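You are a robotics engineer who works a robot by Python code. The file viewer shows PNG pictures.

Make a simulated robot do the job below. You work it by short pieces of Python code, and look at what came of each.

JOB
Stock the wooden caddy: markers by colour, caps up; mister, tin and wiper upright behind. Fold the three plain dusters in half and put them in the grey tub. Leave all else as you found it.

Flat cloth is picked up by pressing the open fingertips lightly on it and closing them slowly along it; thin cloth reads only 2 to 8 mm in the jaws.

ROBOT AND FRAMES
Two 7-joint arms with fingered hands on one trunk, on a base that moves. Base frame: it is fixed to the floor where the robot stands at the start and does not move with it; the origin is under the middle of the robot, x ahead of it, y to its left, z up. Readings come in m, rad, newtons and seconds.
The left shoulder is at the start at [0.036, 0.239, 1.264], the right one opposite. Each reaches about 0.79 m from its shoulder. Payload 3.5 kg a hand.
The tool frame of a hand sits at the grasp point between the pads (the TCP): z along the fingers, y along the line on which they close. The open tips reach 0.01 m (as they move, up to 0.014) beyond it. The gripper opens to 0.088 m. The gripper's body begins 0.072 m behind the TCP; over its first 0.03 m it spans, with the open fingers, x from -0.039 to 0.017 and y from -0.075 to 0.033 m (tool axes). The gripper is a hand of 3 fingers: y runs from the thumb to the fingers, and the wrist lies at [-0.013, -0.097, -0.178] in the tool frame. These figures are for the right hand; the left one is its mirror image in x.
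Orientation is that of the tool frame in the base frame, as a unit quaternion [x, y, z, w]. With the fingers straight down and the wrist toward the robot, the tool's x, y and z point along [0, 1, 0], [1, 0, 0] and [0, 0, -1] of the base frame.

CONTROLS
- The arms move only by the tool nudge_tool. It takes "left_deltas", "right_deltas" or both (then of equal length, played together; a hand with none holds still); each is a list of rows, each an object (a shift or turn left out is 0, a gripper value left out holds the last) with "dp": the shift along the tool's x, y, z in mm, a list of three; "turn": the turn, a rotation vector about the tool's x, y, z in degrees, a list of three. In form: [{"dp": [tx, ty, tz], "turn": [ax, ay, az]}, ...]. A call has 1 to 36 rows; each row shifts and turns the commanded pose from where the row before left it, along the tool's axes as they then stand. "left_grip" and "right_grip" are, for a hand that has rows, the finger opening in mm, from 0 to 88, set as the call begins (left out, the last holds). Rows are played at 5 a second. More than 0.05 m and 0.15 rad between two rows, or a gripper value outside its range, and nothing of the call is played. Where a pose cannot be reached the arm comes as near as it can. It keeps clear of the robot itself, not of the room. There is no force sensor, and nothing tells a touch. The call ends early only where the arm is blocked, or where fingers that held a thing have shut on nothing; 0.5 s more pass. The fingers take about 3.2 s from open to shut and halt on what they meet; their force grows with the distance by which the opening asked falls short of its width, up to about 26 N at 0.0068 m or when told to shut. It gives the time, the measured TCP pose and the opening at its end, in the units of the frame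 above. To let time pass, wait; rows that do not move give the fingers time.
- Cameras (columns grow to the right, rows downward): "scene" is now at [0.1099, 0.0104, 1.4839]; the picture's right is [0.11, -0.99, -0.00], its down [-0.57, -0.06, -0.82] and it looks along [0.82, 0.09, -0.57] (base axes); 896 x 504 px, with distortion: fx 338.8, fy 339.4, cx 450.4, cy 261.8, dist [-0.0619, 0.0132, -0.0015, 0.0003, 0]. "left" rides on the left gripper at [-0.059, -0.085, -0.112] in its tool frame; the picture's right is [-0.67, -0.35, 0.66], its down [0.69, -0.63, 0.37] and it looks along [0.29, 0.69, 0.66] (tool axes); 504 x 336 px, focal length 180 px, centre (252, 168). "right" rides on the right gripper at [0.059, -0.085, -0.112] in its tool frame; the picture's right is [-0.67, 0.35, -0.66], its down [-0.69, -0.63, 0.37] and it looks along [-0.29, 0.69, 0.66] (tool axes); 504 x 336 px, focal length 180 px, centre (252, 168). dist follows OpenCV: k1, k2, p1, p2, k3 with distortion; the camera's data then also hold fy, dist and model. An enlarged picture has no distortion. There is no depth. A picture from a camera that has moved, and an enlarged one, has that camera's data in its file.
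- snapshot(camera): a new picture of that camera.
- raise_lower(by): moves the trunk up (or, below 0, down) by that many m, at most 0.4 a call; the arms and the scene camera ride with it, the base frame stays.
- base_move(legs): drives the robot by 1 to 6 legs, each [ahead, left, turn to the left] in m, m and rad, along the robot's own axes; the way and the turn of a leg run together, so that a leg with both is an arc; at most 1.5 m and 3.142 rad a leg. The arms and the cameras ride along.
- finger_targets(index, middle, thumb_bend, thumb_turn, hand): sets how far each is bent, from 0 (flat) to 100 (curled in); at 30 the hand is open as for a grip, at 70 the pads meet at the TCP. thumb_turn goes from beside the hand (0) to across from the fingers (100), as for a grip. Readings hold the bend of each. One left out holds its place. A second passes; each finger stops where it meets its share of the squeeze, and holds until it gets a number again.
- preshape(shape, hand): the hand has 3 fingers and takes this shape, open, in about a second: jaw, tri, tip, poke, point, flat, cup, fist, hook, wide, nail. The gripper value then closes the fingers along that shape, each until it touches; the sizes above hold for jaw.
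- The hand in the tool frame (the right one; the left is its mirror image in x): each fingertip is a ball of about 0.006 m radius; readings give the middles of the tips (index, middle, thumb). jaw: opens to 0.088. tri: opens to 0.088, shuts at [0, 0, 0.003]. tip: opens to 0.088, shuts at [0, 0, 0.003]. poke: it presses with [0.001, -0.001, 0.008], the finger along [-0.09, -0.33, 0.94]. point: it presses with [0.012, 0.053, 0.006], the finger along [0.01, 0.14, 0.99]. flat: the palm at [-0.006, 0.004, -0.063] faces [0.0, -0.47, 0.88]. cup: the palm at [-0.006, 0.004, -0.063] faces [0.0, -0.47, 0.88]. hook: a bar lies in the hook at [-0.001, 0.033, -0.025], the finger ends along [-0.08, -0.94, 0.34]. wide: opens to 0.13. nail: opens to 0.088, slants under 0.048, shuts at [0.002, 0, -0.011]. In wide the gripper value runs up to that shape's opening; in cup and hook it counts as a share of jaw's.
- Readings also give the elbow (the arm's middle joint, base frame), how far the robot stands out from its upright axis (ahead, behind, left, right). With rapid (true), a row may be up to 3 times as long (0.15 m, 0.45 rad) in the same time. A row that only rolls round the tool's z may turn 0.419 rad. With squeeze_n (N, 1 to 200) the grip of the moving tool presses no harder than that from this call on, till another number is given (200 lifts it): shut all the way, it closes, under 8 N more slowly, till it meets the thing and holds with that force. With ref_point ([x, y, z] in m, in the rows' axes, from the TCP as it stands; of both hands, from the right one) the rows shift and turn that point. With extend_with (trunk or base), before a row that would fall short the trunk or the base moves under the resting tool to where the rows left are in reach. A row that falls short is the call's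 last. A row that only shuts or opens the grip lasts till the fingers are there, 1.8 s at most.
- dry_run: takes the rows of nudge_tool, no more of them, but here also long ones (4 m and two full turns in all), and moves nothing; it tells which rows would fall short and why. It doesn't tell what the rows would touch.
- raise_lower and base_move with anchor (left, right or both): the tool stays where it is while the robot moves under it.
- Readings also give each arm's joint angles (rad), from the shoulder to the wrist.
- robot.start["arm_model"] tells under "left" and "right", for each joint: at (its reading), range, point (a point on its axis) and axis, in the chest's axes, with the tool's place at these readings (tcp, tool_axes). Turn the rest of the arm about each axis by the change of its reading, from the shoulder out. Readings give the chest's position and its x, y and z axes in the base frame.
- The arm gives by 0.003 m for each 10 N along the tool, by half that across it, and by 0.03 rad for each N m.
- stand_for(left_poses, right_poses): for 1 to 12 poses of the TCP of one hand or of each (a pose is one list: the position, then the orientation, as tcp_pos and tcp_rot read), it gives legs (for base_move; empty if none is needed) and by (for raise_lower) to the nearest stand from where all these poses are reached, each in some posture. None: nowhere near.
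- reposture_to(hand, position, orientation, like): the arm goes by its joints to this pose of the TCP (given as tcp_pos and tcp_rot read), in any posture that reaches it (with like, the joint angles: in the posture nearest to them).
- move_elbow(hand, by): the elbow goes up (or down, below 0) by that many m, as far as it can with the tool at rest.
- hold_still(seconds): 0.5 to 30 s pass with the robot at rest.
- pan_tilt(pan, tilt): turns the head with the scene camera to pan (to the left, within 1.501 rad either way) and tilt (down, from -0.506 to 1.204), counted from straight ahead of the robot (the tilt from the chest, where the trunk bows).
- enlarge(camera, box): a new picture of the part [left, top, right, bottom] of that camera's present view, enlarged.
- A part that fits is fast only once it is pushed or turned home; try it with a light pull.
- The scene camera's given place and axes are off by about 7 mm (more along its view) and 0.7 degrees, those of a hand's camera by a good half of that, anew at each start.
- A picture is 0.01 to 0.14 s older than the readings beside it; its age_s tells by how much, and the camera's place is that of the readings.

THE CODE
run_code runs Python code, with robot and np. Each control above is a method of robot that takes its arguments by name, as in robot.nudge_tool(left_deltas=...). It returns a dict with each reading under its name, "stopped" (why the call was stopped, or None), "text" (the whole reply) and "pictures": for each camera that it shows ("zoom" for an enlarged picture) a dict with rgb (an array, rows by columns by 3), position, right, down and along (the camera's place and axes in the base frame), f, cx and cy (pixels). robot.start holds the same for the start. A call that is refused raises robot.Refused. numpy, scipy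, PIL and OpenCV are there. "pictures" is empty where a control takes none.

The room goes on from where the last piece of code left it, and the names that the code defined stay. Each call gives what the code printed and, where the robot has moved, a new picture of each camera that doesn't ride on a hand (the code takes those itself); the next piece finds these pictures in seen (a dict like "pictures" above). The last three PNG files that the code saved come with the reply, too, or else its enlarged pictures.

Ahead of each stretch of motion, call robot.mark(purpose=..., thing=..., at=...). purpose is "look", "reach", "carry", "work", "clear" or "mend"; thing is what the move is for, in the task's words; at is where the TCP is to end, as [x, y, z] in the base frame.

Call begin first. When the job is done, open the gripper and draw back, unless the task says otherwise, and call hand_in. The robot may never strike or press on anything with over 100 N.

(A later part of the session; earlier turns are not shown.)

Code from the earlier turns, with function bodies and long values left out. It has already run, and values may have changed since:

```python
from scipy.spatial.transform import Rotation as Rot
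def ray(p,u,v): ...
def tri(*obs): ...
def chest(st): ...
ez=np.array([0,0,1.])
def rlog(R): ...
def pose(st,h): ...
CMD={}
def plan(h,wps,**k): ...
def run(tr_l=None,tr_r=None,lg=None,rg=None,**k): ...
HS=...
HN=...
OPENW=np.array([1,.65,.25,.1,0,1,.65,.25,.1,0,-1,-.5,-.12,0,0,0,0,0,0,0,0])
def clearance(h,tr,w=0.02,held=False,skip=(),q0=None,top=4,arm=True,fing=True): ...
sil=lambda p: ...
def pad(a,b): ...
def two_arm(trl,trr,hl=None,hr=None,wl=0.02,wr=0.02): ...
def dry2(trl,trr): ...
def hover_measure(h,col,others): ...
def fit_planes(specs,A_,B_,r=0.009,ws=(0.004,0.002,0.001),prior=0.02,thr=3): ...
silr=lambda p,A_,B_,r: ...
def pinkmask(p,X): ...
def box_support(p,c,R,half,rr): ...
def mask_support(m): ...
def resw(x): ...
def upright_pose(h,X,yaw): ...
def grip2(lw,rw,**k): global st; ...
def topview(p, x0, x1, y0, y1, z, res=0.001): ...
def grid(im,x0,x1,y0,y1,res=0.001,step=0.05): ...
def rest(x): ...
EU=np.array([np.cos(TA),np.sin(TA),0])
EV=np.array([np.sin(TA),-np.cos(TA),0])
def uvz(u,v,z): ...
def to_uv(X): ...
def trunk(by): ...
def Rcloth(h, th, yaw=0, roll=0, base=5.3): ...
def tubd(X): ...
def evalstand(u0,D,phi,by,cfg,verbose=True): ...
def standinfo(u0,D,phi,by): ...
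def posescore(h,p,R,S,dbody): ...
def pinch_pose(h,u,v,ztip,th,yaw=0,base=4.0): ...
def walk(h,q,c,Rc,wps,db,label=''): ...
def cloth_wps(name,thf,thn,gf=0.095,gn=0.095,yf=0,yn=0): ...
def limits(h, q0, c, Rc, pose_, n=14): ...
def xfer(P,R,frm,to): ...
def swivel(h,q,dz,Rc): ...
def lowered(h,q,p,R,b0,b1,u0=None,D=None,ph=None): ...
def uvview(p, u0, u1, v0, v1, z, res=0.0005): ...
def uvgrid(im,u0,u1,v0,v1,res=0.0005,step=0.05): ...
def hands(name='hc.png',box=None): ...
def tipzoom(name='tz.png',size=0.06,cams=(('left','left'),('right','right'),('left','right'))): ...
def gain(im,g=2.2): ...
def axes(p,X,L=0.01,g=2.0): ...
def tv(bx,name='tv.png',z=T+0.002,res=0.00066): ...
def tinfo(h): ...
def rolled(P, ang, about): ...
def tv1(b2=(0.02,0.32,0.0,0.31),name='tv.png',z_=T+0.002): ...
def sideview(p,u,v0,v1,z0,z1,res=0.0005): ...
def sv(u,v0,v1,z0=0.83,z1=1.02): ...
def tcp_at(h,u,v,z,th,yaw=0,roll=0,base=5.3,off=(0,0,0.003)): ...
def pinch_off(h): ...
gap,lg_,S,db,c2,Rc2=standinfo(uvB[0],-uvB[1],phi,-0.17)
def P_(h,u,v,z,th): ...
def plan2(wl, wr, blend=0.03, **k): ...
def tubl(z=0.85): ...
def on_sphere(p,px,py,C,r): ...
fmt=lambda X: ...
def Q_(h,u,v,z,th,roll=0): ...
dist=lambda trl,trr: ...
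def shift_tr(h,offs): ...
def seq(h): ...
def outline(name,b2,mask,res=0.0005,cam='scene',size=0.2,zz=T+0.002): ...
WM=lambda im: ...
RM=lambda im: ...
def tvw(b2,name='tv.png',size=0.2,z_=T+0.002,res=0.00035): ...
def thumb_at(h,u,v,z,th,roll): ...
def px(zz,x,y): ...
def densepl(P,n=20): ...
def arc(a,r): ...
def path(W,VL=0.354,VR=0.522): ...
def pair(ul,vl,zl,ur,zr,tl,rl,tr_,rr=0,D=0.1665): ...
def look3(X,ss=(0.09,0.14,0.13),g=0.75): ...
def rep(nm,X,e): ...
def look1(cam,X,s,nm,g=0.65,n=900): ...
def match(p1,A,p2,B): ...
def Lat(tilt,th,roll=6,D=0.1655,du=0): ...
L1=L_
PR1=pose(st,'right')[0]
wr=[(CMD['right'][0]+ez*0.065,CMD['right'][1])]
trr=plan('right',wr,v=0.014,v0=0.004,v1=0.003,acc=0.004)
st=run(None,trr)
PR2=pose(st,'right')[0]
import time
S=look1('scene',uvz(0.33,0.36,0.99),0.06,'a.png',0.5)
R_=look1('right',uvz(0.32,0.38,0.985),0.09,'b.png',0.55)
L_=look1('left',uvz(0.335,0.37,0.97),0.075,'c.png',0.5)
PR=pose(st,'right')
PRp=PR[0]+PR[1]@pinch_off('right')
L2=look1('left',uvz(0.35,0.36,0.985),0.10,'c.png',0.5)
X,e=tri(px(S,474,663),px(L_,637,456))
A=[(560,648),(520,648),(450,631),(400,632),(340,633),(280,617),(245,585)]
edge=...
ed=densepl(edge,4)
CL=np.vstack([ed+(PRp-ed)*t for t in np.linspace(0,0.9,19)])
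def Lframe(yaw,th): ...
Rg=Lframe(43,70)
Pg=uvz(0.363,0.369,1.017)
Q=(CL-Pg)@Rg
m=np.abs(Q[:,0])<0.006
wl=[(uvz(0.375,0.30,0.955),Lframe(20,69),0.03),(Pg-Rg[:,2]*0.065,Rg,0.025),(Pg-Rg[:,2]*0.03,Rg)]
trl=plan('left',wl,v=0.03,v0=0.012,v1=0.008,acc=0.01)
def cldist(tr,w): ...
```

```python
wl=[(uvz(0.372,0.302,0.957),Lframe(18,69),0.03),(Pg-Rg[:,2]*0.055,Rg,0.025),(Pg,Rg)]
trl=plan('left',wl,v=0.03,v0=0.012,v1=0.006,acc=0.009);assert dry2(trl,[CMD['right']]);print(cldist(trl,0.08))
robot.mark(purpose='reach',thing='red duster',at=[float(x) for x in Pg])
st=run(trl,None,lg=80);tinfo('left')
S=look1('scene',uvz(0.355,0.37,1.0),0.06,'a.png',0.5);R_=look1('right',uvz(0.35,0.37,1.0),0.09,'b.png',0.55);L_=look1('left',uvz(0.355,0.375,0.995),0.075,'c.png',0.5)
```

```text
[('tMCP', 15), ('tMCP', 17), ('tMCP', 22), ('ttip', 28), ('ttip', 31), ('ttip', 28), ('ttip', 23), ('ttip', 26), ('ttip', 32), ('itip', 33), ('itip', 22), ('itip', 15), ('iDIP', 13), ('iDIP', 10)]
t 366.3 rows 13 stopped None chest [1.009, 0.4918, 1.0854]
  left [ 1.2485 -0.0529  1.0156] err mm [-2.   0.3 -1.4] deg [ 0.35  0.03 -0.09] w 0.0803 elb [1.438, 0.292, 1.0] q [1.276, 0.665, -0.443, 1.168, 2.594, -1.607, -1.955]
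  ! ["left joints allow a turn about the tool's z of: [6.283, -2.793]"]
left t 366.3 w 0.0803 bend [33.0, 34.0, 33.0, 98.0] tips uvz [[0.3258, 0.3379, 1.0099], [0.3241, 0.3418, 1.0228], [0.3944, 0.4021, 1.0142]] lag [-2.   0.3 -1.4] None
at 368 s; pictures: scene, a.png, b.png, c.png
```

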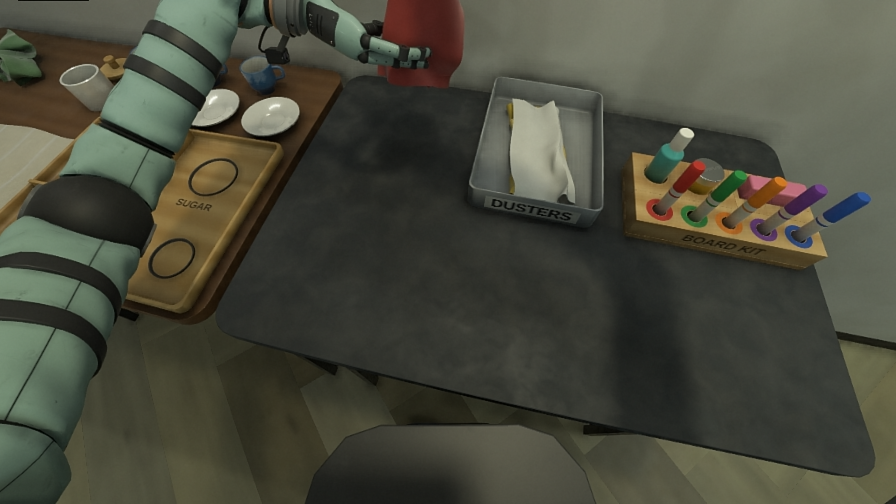

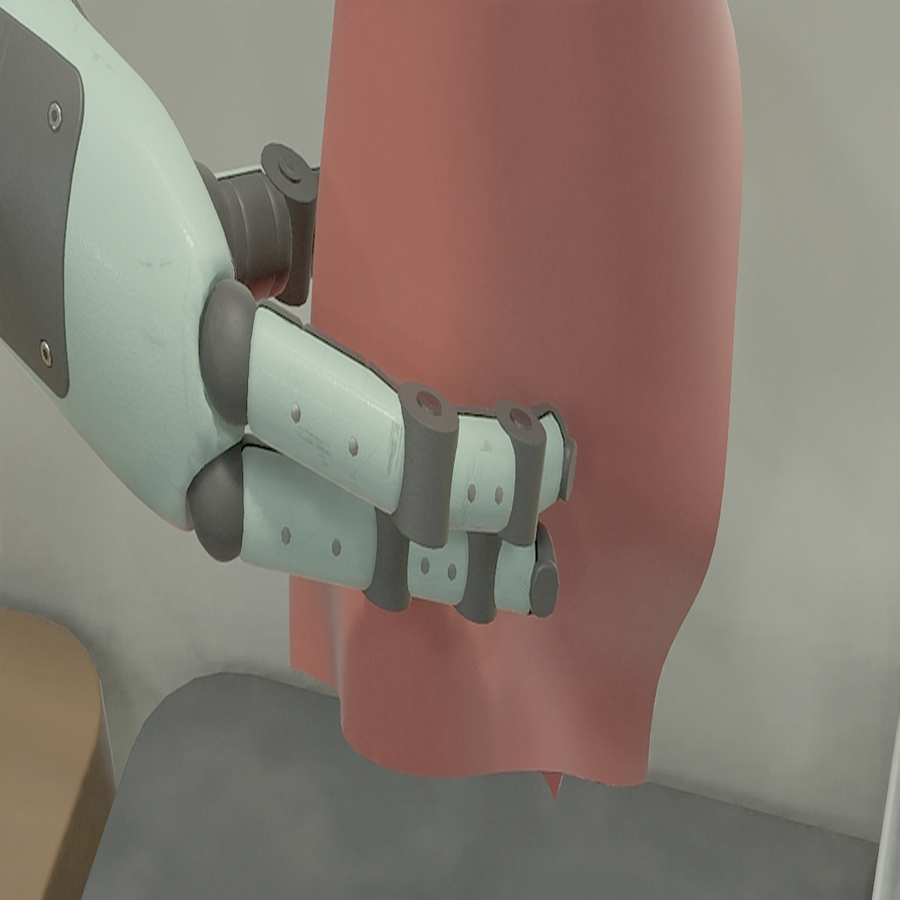

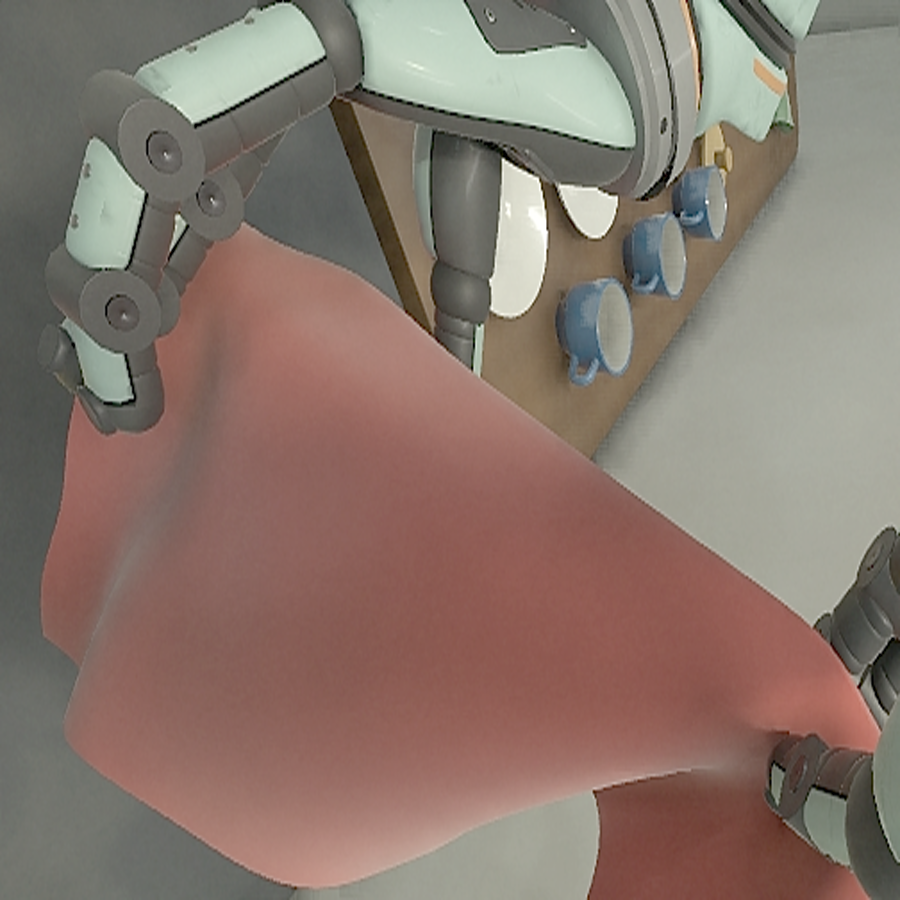

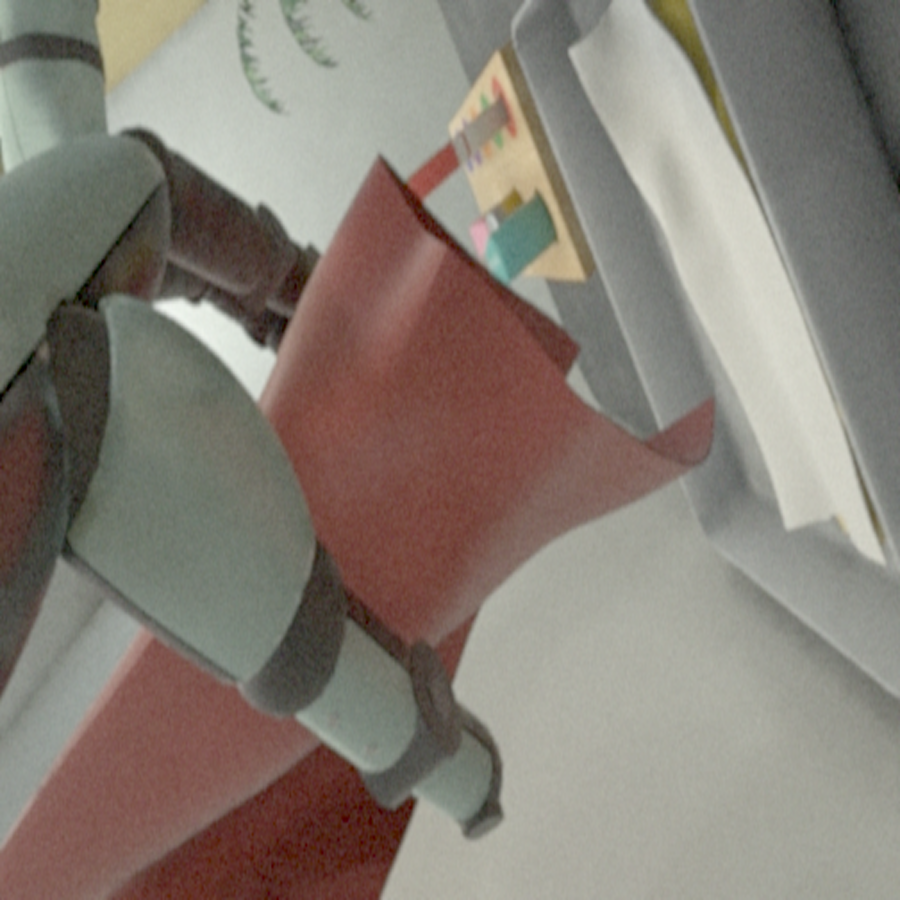

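```python
B=densepl([(435,705),(450,770),(462,803),(500,780),(537,768),(560,695),(590,625),(618,500)]);pts=[]
for a in [(430,228),(500,290),(565,380),(610,420),(650,447),(695,463),(712,440),(713,398)]:
    r=[tri(px(L_,*a),px(L2,*b)) for b in B];e=np.array([x[1].sum() for x in r]);js=[j for j in range(len(e)) if e[j]<=e[max(j-1,0)] and e[j]<=e[min(j+1,len(e)-1)] and e[j]<0.004]
    print(a,[(B[j].round().tolist(),fmt(r[j][0]),round(e[j]*1000,1)) for j in js])
print(fmt(L_['position']))
```

```text
(430, 228) [([436.0, 708.0], array([0.381, 0.339, 0.984]), np.float64(0.1))]
(500, 290) [([489.0, 787.0], array([0.393, 0.352, 0.978]), np.float64(0.1))]
(565, 380) [([528.0, 771.0], array([0.392, 0.369, 0.972]), np.float64(0.1))]
(610, 420) [([553.0, 717.0], array([0.384, 0.38 , 0.966]), np.float64(0.2))]
(650, 447) [([576.0, 656.0], array([0.373, 0.392, 0.957]), np.float64(0.0))]
(695, 463) [([603.0, 569.0], array([0.353, 0.408, 0.943]), np.float64(0.2))]
(712, 440) [([617.0, 506.0], array([0.338, 0.414, 0.931]), np.float64(0.1))]
(713, 398) [([618.0, 500.0], array([0.34 , 0.406, 0.929]), np.float64(1.7))]
[0.509 0.336 0.998]
at 368 s; pictures: none, as the robot has not moved
```

```python
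Cc=pose(st,'left')[0].copy();p0,R0=CMD['right'];Cc[2]=p0[2]
def turnR(a):
    Z=Rot.from_rotvec(ez*np.radians(a)).as_matrix();return Cc+Z@(p0-Cc),Z@R0
trr=[turnR(a) for a in(0,1.5,4.5,9,13.5,17.5,20.5,22)];print(fmt(trr[-1][0]))
ok=dry2([CMD['left']],trr);clearance('right',trr,0);two_arm([CMD['left']],trr,wl=0.08,wr=0);assert ok
robot.mark(purpose='work',thing='red duster',at=[float(x) for x in trr[-1][0]])
st=run(None,trr);tinfo('right');time.sleep(1.5)
S=look1('scene',uvz(0.355,0.37,1.0),0.06,'a.png',0.5);R_=look1('right',uvz(0.35,0.37,1.0),0.09,'b.png',0.55);L_=look1('left',uvz(0.355,0.375,0.995),0.075,'c.png',0.5)
```

```text
[0.352 0.416 1.173]
right rows 7 ikerr 0.000 marg 0.70 [('wall', 175, 'mtip', 7), ('m_red', 211, 'elbow', 7), ('m_green', 224, 'elbow', 6), ('m_orange', 245, 'elbow', 5)]
arm-arm mm 127 row 7 of 7
t 369.8 rows 7 stopped None chest [1.0093, 0.4917, 1.0854]
  right [ 1.2448 -0.1018  1.1733] err mm [ 0.8 -0.4  0.5] deg [-0.06 -0.19  0.09] w 0.0074 elb [0.875, 0.083, 1.185] q [1.979, 0.593, -0.948, 0.934, 2.145, -1.243, -0.798]
  ! ["right joints allow a turn about the tool's z of: [2.967, -0.349]"]
right t 369.8 w 0.0074 bend [70.0, 68.0, 73.0, 100.0] tips uvz [[0.3581, 0.4116, 1.1687], [0.365, 0.422, 1.1791], [0.3499, 0.4178, 1.1714]] lag [ 0.8 -0.4  0.5] None
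at 370 s; pictures: scene, a.png, b.png, c.png
```

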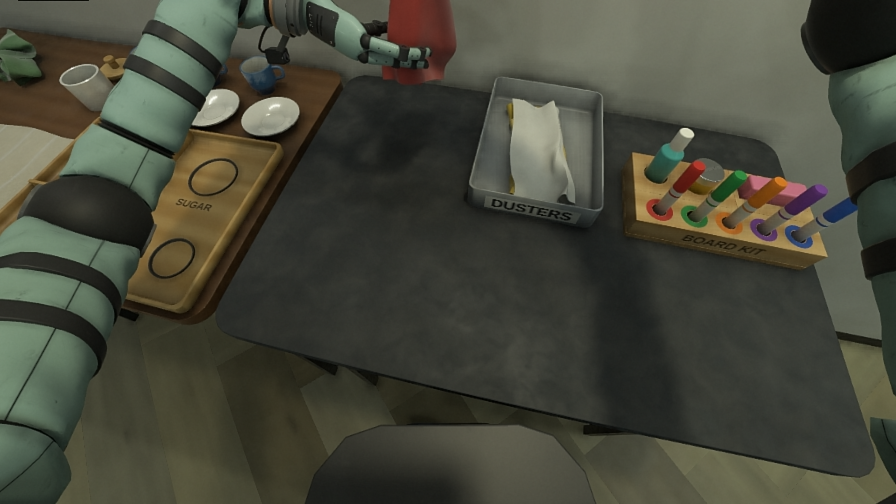

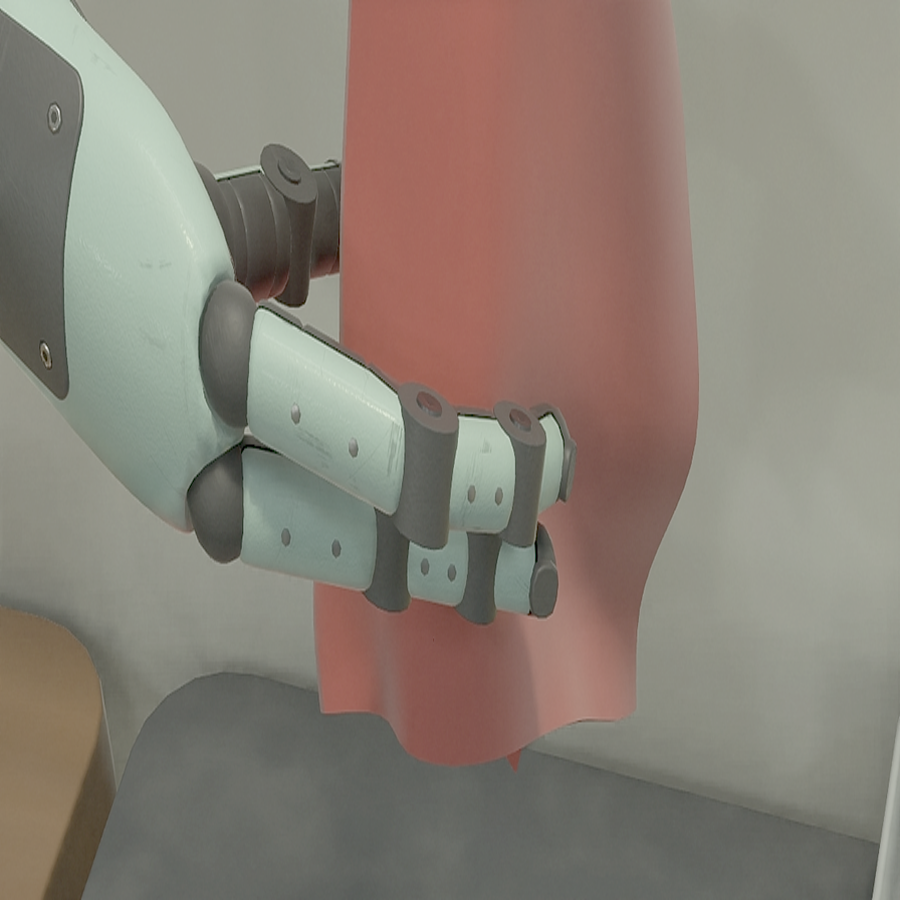

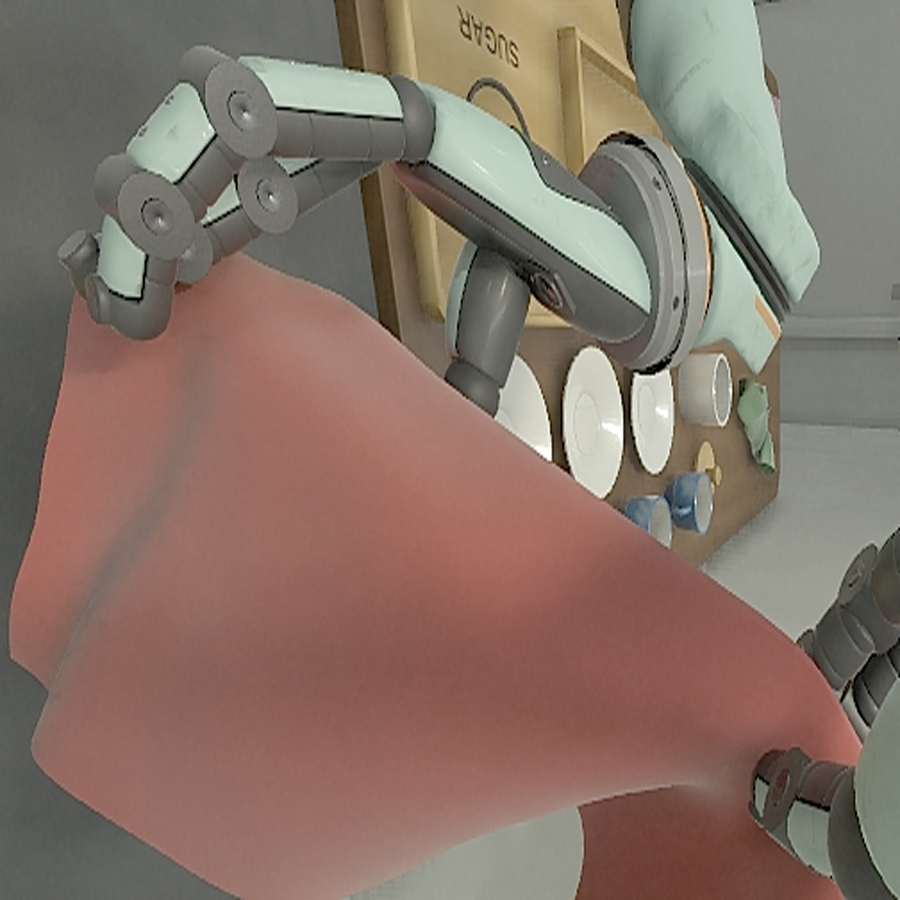

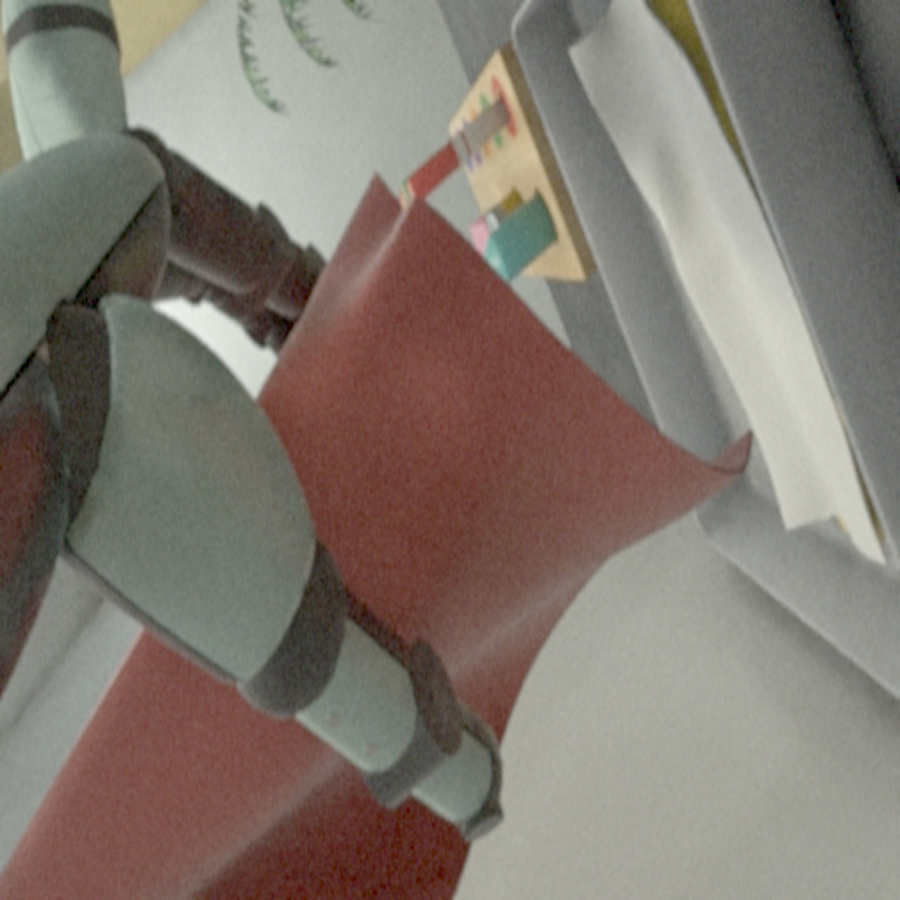

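```python
p0,R0=CMD['left'];trl=[(p0+R0[:,2]*d,R0) for d in [0,0.001,0.0025,0.004,0.005]+[0.005]*11]
robot.mark(purpose='reach',thing='red duster',at=[float(x) for x in trl[-1][0]])
st=run(trl,None,lg=0,squeeze_n=14);tinfo('left');tinfo('right');time.sleep(0.5)
S=look1('scene',uvz(0.355,0.37,1.0),0.06,'a.png',0.5);R_=look1('right',uvz(0.35,0.37,1.0),0.09,'b.png',0.55);L_=look1('left',uvz(0.355,0.375,0.995),0.075,'c.png',0.5)
```

```text
t 373.6 rows 15 stopped None chest [1.0093, 0.4917, 1.0854]
  left [ 1.2461 -0.0568  1.0139] err mm [-1.6  0.1 -1.4] deg [ 0.41  0.06 -0.  ] w 0.0 elb [1.435, 0.289, 1.0] q [1.283, 0.653, -0.447, 1.152, 2.585, -1.606, -1.962]
  ! ["left joints allow a turn about the tool's z of: [6.283, -2.793]"]
left t 373.6 w 0.0 bend [69.0, 71.0, 70.0, 100.0] tips uvz [[0.3543, 0.371, 1.0061], [0.3523, 0.3761, 1.0201], [0.3627, 0.3818, 1.0122]] lag [-1.6  0.1 -1.4] None
right t 373.6 w 0.0074 bend [70.0, 68.0, 73.0, 100.0] tips uvz [[0.3581, 0.4116, 1.1687], [0.365, 0.422, 1.179], [0.3499, 0.4178, 1.1714]] lag [ 0.8 -0.4  0.5] None
at 375 s; pictures: scene, a.png, b.png, c.png
```

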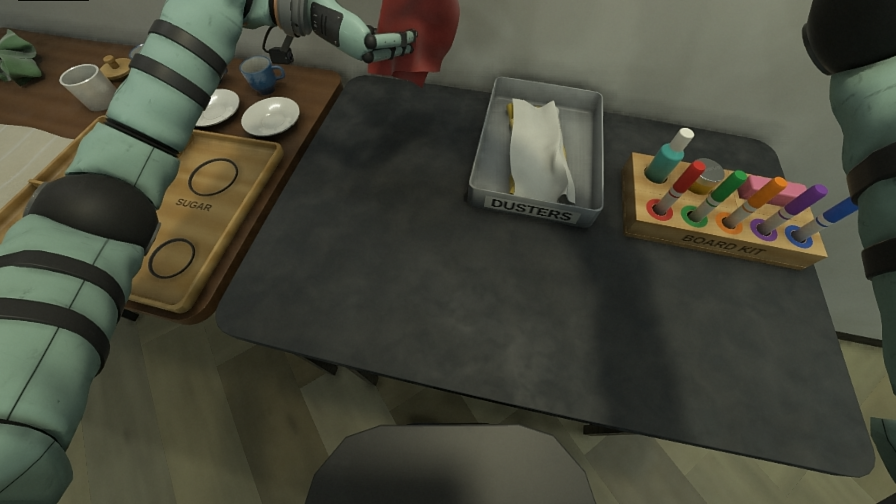

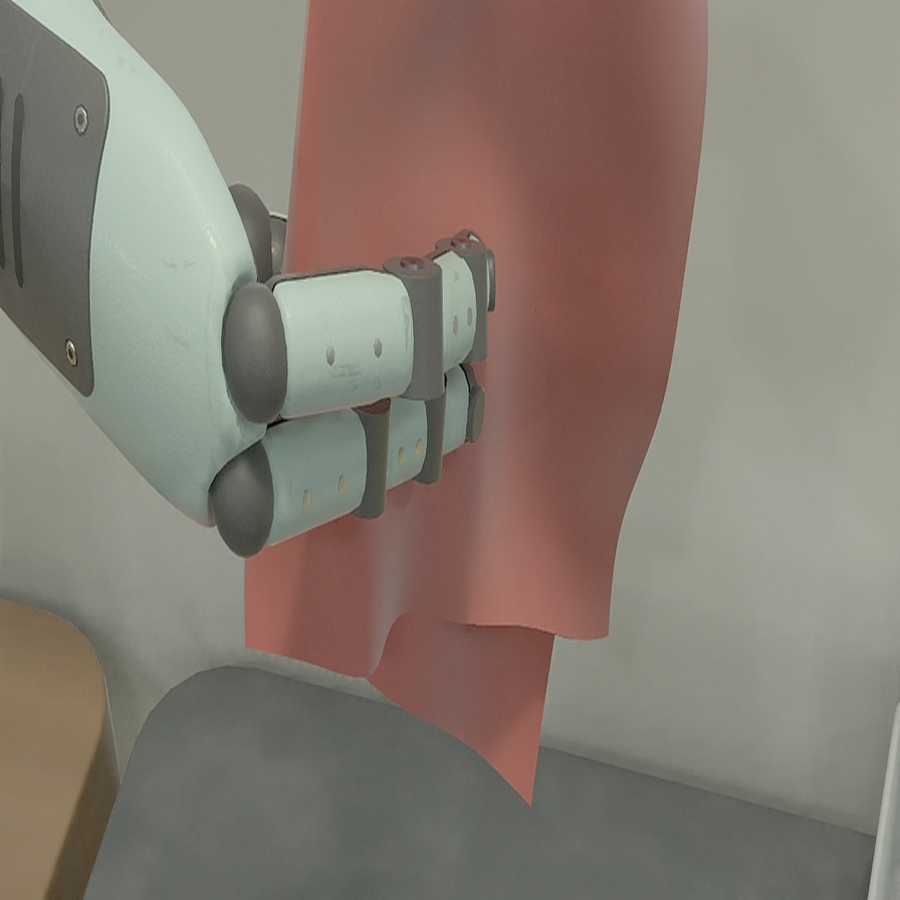

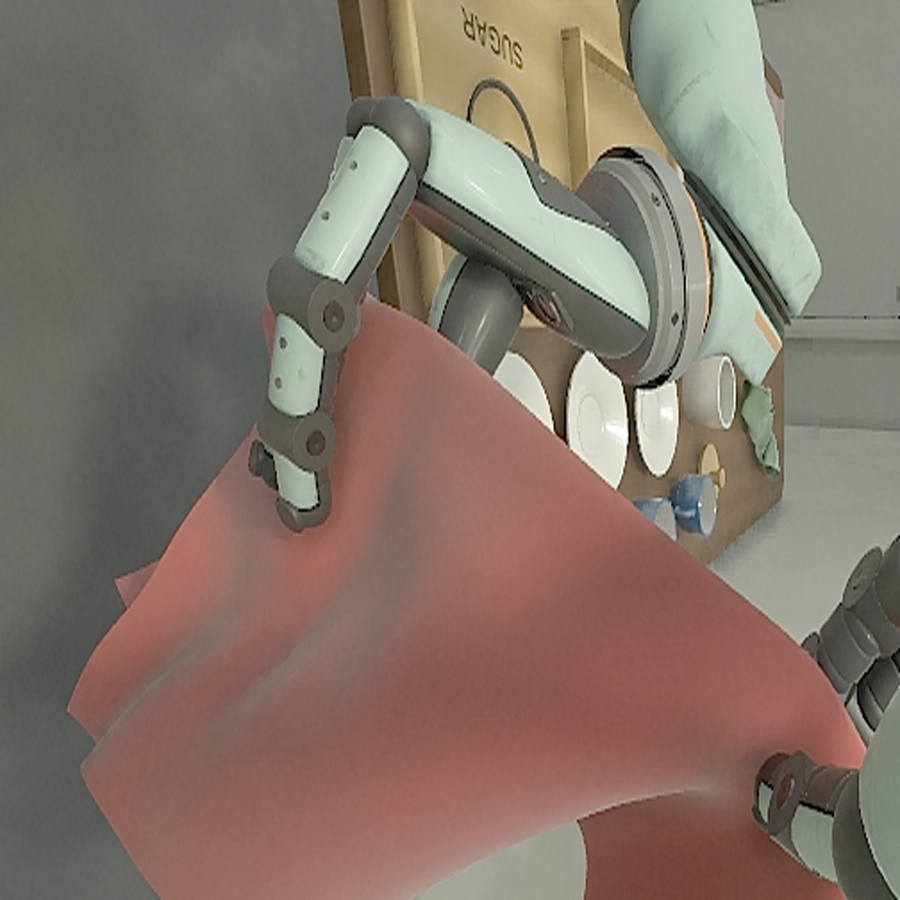

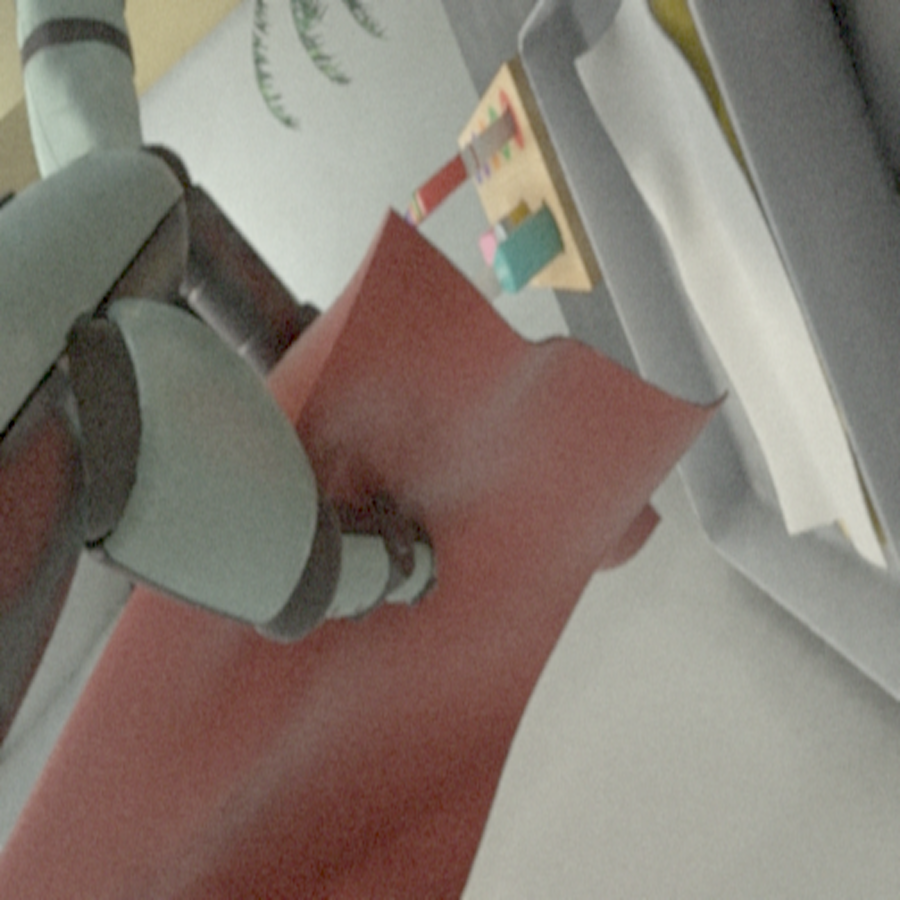

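```python
OFF={h:pinch_off(h) for h in('left','right')};print(OFF,st['left_fingertips'])
PL=pose(st,'left');PLp=PL[0]+PL[1]@OFF['left'];PR=pose(st,'right');PRp=PR[0]+PR[1]@OFF['right'];print(fmt(PLp),fmt(PRp),np.linalg.norm(PRp-PLp))
def rep(nm,X,e):
    r=(X-PLp)@PL[1];print(nm,fmt(X),e.round(4),'tool',r.round(3),'dist %.3f'%np.linalg.norm(r),'to R %.3f'%np.linalg.norm(X-PRp))
rep('-u',*tri(px(S,608,637),px(R_,68,710)));rep('+u',*tri(px(S,531,805),px(R_,116,580),px(L_,727,395)));rep('crest',*tri(px(S,245,648),px(L_,391,208)))
print(((PRp-PLp)@PL[1]).round(3))
```

```text
{'left': array([ 0.0003, -0.0035,  0.0043]), 'right': array([-0.0006,  0.0024,  0.0017])} [[-0.0067, 0.0037, 0.0044], [0.0082, 0.0017, 0.0044], [-0.0002, -0.0098, 0.0043]]
[0.358 0.378 1.013] [0.356 0.417 1.173] 0.1648479607538072
-u [0.327 0.422 0.946] [0.0024 0.0024] tool [-0.044 -0.008  0.074] dist 0.086 to R 0.229
+u [0.349 0.403 0.927] [0.0014 0.0007 0.0016] tool [-0.071 -0.011  0.052] dist 0.089 to R 0.246
crest [0.402 0.334 0.989] [0.001 0.001] tool [-0.044 -0.002 -0.05 ] dist 0.066 to R 0.207
[ 0.161 -0.025 -0.027]
at 375 s; pictures: none, as the robot has not moved
```

```python
def PP(h,R,u,v,z): return uvz(u,v,z)-R@OFF[h],R
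def pair2(ul,vl,zl,RL,ur,zr,RR,D=0.165):
    vr=vl+np.sqrt(D**2-(ur-ul)**2-(zr-zl)**2);return PP('left',RL,ul,vl,zl),PP('right',RR,ur,vr,zr)
Zr=lambda a:Rot.from_rotvec(ez*np.radians(a)).as_matrix()
RQ=lambda h,th,roll:Q_(h,0,0,0,th,roll)[1]
print(np.degrees(np.linalg.norm(rlog(Lframe(0,5)@RQ('left',5,0).T))))
WW=[pair2(0.350,0.368,1.0,Lframe(30,54),0.347,1.146,Zr(14)@RQ('right',39,-5)),pair2(0.342,0.361,0.978,Lframe(16,38),0.337,1.09,Zr(6)@RQ('right',37,-4)),pair2(0.333,0.358,0.945,Lframe(5,18),0.327,1.01,RQ('right',33,-2)),pair2(0.324,0.358,0.908,RQ('left',2,0),0.316,0.908,RQ('right',30,0))]
wl=[w[0] for w in WW];wr=[w[1] for w in WW]
trl,trr=plan2(wl,wr,v=0.032,v0=0.01,v1=0.01,acc=0.009);print(len(trl),dist(trl,trr));ok=dry2(trl,trr)
clearance('left',trl,0);clearance('right',trr,0);two_arm(trl,trr,wl=0,wr=0)
for h,w in(('left',wl),('right',wr)): walk(h,np.array(st[h+'_joint angles']),*chest(st),w,db)
```

```text
0.0
17 [0.1628, 0.1626, 0.1625, 0.1628, 0.1641, 0.1638, 0.1626, 0.1632, 0.1642, 0.1629, 0.1627, 0.1639, 0.1631, 0.1616, 0.1623, 0.1639, 0.165]
left rows 16 ikerr 0.000 marg 0.28 [('tub', 79, 'itip', 16), ('tray', 79, 'elbow', 1), ('table', 103, 'itip', 16), ('wall', 181, 'wrist', 16)]
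right rows 16 ikerr 0.000 marg 0.31 [('wall', 66, 'mtip', 16), ('tub', 69, 'tIP', 16), ('table', 98, 'itip', 16), ('m_red', 144, 'elbow', 14)]
arm-arm mm 55 row 16 of 16
 l 0.35/1.2/b143/tray81 | 0.57/1.4/b148/tray105 | 0.60/1.2/b142/tub106 | 0.43/0.9/b155/tub71
 r 0.77/0.9/b128/wall147 | 0.86/0.8/b133/wall108 | 0.85/0.7/b143/wall79 | 0.69/0.4/b154/tub65
at 378 s; pictures: scene
```

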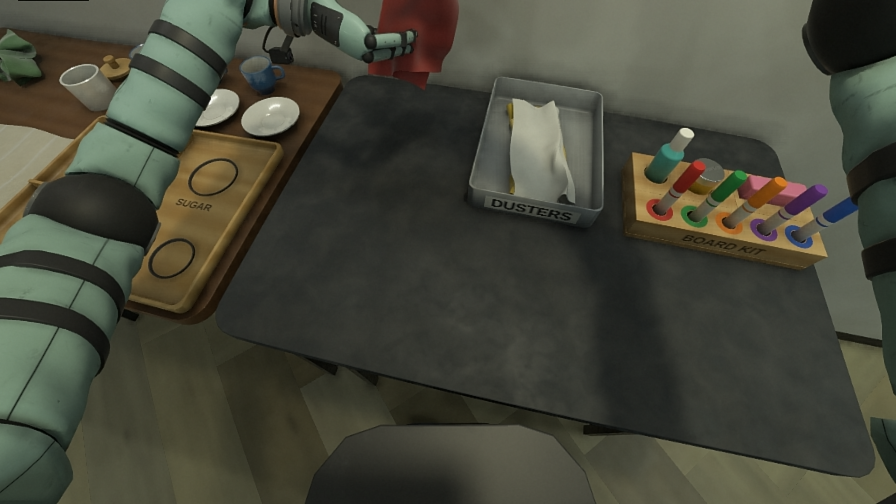

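```python
robot.mark(purpose='carry',thing='red duster',at=[float(x) for x in wl[-1][0]])
st=run(trl,trr,squeeze_n=14);tinfo('left');tinfo('right')
S=look1('scene',uvz(0.315,0.40,0.88),0.10,'a.png',0.6);R_=look1('right',uvz(0.32,0.47,0.88),0.17,'b.png');L_=look1('left',uvz(0.32,0.42,0.88),0.17,'c.png')
```

```text
t 382.0 rows 16 stopped None chest [1.009, 0.492, 1.0859]
  left [ 1.2051 -0.0458  0.9112] err mm [-2.  -0.1 -1.1] deg [ 0.22 -0.07 -0.35] w 0.0 elb [1.376, 0.237, 1.07] q [1.62, 0.532, -1.031, 0.915, 2.419, -1.634, -0.67]
  right [ 1.2171 -0.2117  0.9093] err mm [ 1.7 -2.1  0.1] deg [-0.11 -0.15  0.11] w 0.0038 elb [0.947, 0.097, 1.081] q [1.738, 0.271, -1.096, 0.319, 1.995, -0.956, -1.028]
  ! ["left joints allow a turn about the tool's z of: [0.349, -2.443]", "right joints allow a turn about the tool's z of: [0.349, 0.0]"]
left t 382.0 w 0.0 bend [70.0, 70.0, 70.0, 100.0] tips uvz [[0.3181, 0.3516, 0.9082], [0.3177, 0.3698, 0.9067], [0.3287, 0.3586, 0.9069]] lag [-2.  -0.1 -1.1] None
right t 382.0 w 0.0038 bend [70.0, 68.0, 72.0, 100.0] tips uvz [[0.3216, 0.5205, 0.9037], [0.3234, 0.534, 0.9113], [0.3107, 0.523, 0.9072]] lag [ 1.7 -2.1  0.1] None
at 383 s; pictures: scene, a.png, b.png, c.png
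```

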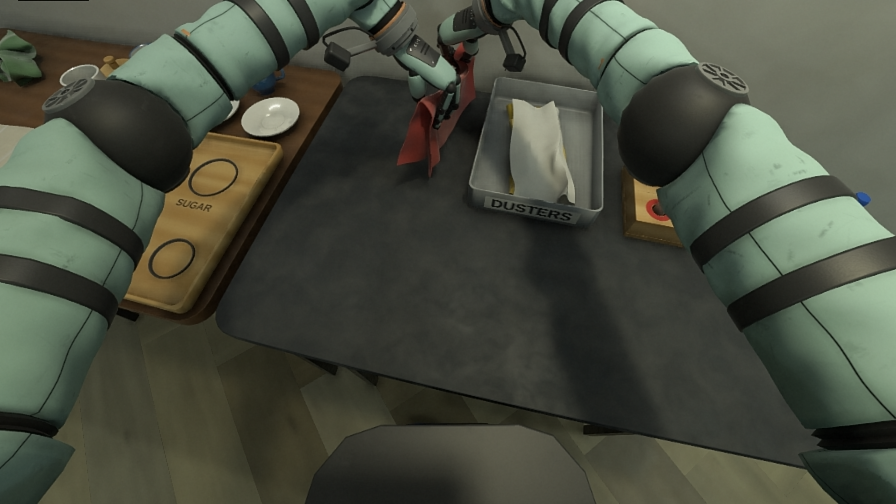

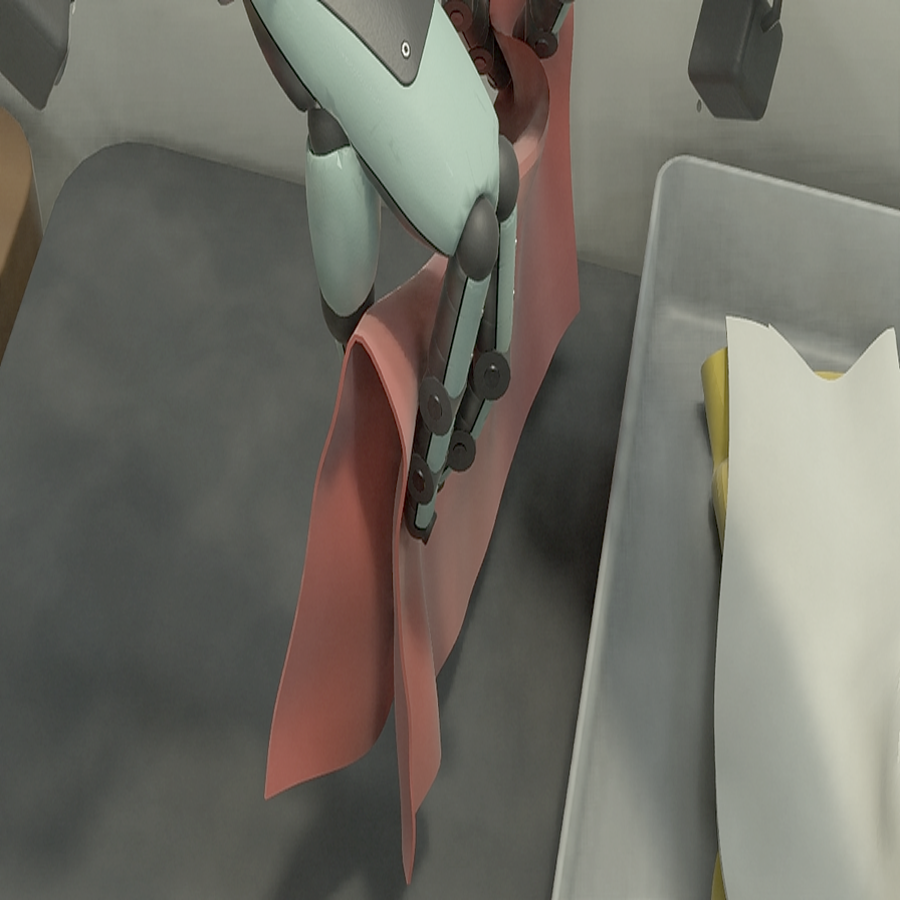

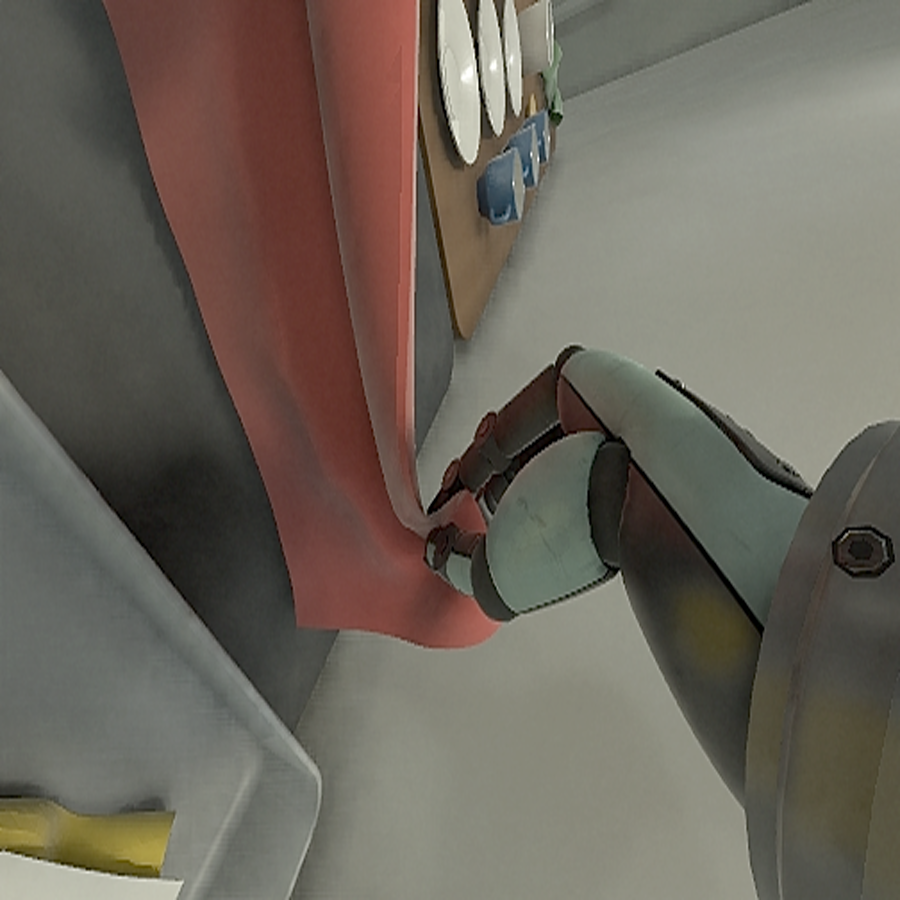

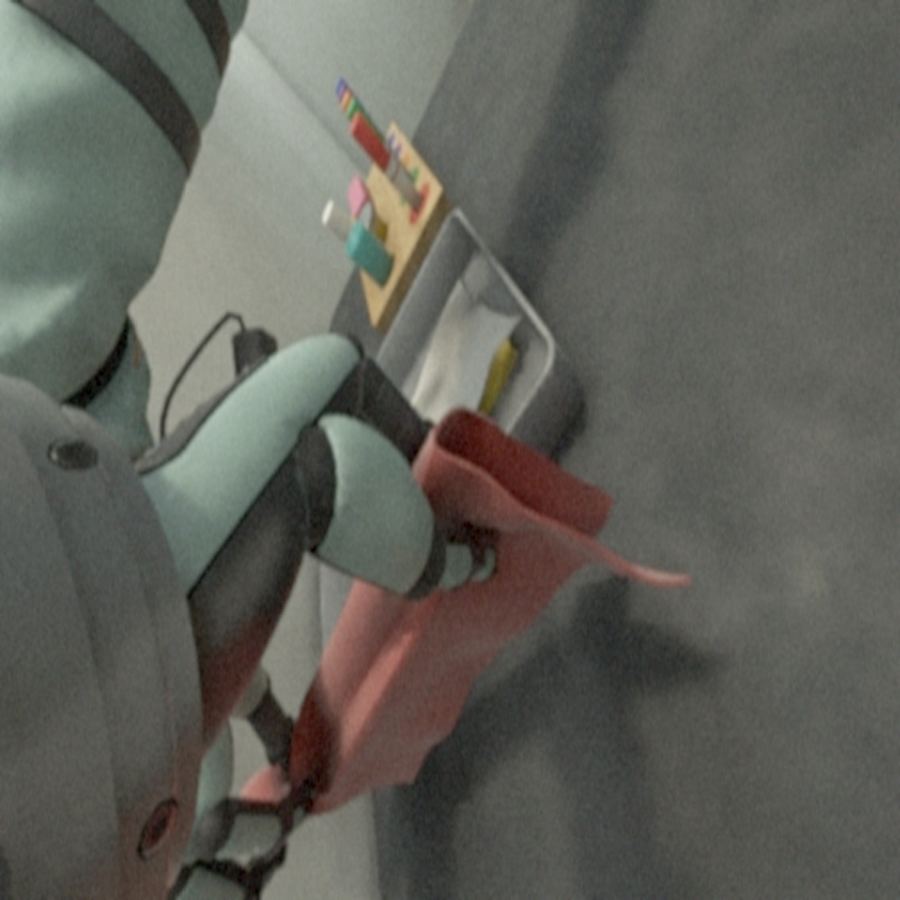

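```python
OFF={h:pinch_off(h) for h in('left','right')}
PL=pose(st,'left');PLp=PL[0]+PL[1]@OFF['left'];PR=pose(st,'right');PRp=PR[0]+PR[1]@OFF['right'];print(fmt(PLp),fmt(PRp),np.linalg.norm(PRp-PLp))
for nm,o in(('-u near',(px(S,408,884),px(L_,612,498))),('+u near',(px(S,267,797),px(L_,690,580))),('crest',(px(S,358,337),px(L_,440,425))),('-u far',(px(S,579,310),px(R_,298,626))),('+u far?',(px(S,579,310),px(L_,415,780)))):
    X,e=tri(*o);print(nm,fmt(X),e.round(4),np.linalg.norm(X-PLp).round(3),np.linalg.norm(X-PRp).round(3))
print([fmt(x) for x in on_sphere(*px(L_,415,780),PRp,0.093)])
D=0.164
WW=[pair(0.30,0.360,0.897,0.298,0.896,2,0,29,D=D),pair(0.268,0.360,0.887,0.270,0.886,2,0,27,D=D),pair(0.226,0.360,0.876,0.230,0.877,2,-1,25,D=D),pair(0.185,0.360,0.857,0.19,0.859,3,-2,23,D=D),pair(0.142,0.360,0.838,0.150,0.840,4,-2,21,D=D)]
wl=[w[0] for w in WW];wr=[w[1] for w in WW]
trl,trr=plan2(wl,wr,v=0.022,v0=0.008,v1=0.006,acc=0.007);print(dist(trl,trr));ok=dry2(trl,trr)
clearance('left',trl,0);clearance('right',trr,0,top=5);two_arm(trl,trr,wl=0,wr=0)
for h,w in(('left',wl),('right',wr)): walk(h,np.array(st[h+'_joint angles']),*chest(st),w,db)
```

```text
[0.323 0.36  0.907] [0.317 0.525 0.907] 0.16558871588752555
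-u near [0.316 0.315 0.83 ] [0.0019 0.0019] 0.09 0.224
+u near [0.368 0.303 0.858] [0.0005 0.0005] 0.087 0.233
crest [0.331 0.329 0.96 ] [0.0009 0.0009] 0.062 0.204
-u far [0.286 0.553 0.818] [0.0005 0.0005] 0.216 0.099
+u far? [0.296 0.597 0.768] [0.0155 0.0155] 0.276 0.158
[array([0.353, 0.442, 0.887]), array([0.324, 0.522, 0.815])]
[0.1634, 0.1635, 0.1638, 0.164, 0.164, 0.164, 0.164, 0.164, 0.164, 0.164, 0.164, 0.164, 0.164]
left rows 12 ikerr 0.000 marg 0.42 [('tub', 27, 'ttip', 5), ('table', 32, 'itip', 12), ('caddy', 102, 'mPIP', 12), ('mister', 118, 'mPIP', 12)]
right rows 12 ikerr 0.000 marg 0.29 [('tub', 21, 'itip', 6), ('table', 31, 'itip', 12), ('m_red', 37, 'fore', 12), ('mister', 50, 'fore', 12), ('m_green', 58, 'fore', 12)]
arm-arm mm 50 row 3 of 12
 l 0.46/0.9/b162/tub48 | 0.50/0.9/b164/tub31 | 0.55/0.8/b149/tub23 | 0.58/0.7/b142/tub29 | 0.42/0.5/b138/tub45
 r 0.75/0.4/b161/tub46 | 0.80/0.5/b163/tub29 | 0.84/0.6/b161/tub18 | 0.79/0.7/b157/tub23 | 0.74/0.7/b152/m_red38
at 384 s; pictures: scene
```

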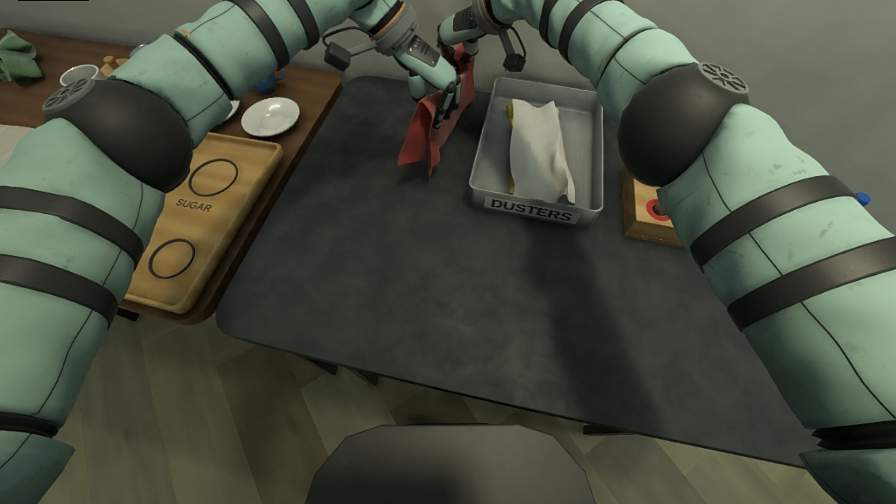

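```python
WW=[pair(0.30,0.364,0.897,0.298,0.896,2,0,32,D=D),pair(0.268,0.368,0.888,0.270,0.887,3,0,31,D=D),pair(0.226,0.369,0.877,0.230,0.878,3,0,28,D=D),pair(0.185,0.369,0.858,0.19,0.860,4,0,25,D=D),pair(0.142,0.369,0.839,0.150,0.841,6,0,22,D=D)]
wl=[w[0] for w in WW];wr=[w[1] for w in WW]
trl,trr=plan2(wl,wr,v=0.021,v0=0.008,v1=0.006,acc=0.007);ok=dry2(trl,trr)
clearance('left',trl,0);clearance('right',trr,0,top=5);two_arm(trl,trr,wl=0,wr=0)
for h,w in(('left',wl),('right',wr)): walk(h,np.array(st[h+'_joint angles']),*chest(st),w,db)
assert ok
robot.mark(purpose='carry',thing='red duster',at=[float(x) for x in wl[-1][0]])
st=run(trl,trr,squeeze_n=14);tinfo('left');tinfo('right')
S=look1('scene',uvz(0.17,0.42,0.83),0.11,'a.png',0.7);R_=look1('right',uvz(0.17,0.49,0.83),0.15,'b.png',0.8);L_=look1('left',uvz(0.19,0.41,0.83),0.15,'c.png',0.7)
```

```text
left rows 12 ikerr 0.000 marg 0.42 [('tub', 28, 'ttip', 6), ('table', 33, 'itip', 12), ('caddy', 104, 'mPIP', 12), ('mister', 118, 'mPIP', 12)]
right rows 12 ikerr 0.000 marg 0.29 [('tub', 22, 'itip', 6), ('table', 32, 'itip', 12), ('m_red', 39, 'fore', 12), ('mister', 51, 'fore', 12), ('wall', 56, 'mtip', 12)]
arm-arm mm 45 row 4 of 12
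 l 0.46/0.8/b162/tub48 | 0.50/0.8/b164/tub32 | 0.55/0.7/b148/tub24 | 0.56/0.6/b141/tub29 | 0.42/0.5/b137/tub47
 r 0.78/0.5/b163/tub46 | 0.83/0.6/b164/tub30 | 0.86/0.6/b161/tub19 | 0.79/0.7/b158/tub23 | 0.72/0.6/b155/tub36
t 387.4 rows 12 stopped None chest [1.0078, 0.4906, 1.0845]
  left [ 1.0224 -0.0723  0.8409] err mm [-3.  -0.7 -1.9] deg [ 0.41 -0.12 -0.18] w 0.0 elb [1.225, 0.212, 1.046] q [1.693, 0.024, -1.093, 0.508, 2.197, -1.326, -0.799]
  right [ 1.0522 -0.235   0.8436] err mm [0.2 0.  0.5] deg [0.12 0.25 0.19] w 0.0038 elb [0.811, 0.066, 1.036] q [1.463, 0.663, -0.983, 0.686, 2.084, -1.115, -1.056]
  ! ["left joints allow a turn about the tool's z of: [0.0, -1.92]", "right joints allow a turn about the tool's z of: [0.524, -0.175]"]
left t 387.4 w 0.0 bend [70.0, 70.0, 70.0, 100.0] tips uvz [[0.1337, 0.3614, 0.8375], [0.1333, 0.3796, 0.8372], [0.1444, 0.3684, 0.8367]] lag [-3.  -0.7 -1.9] None
right t 387.4 w 0.0038 bend [70.0, 68.0, 72.0, 100.0] tips uvz [[0.1552, 0.5277, 0.8385], [0.1571, 0.5422, 0.844], [0.1443, 0.5307, 0.8417]] lag [0.2 0.  0.5] None
at 388 s; pictures: scene, a.png, b.png, c.png
```

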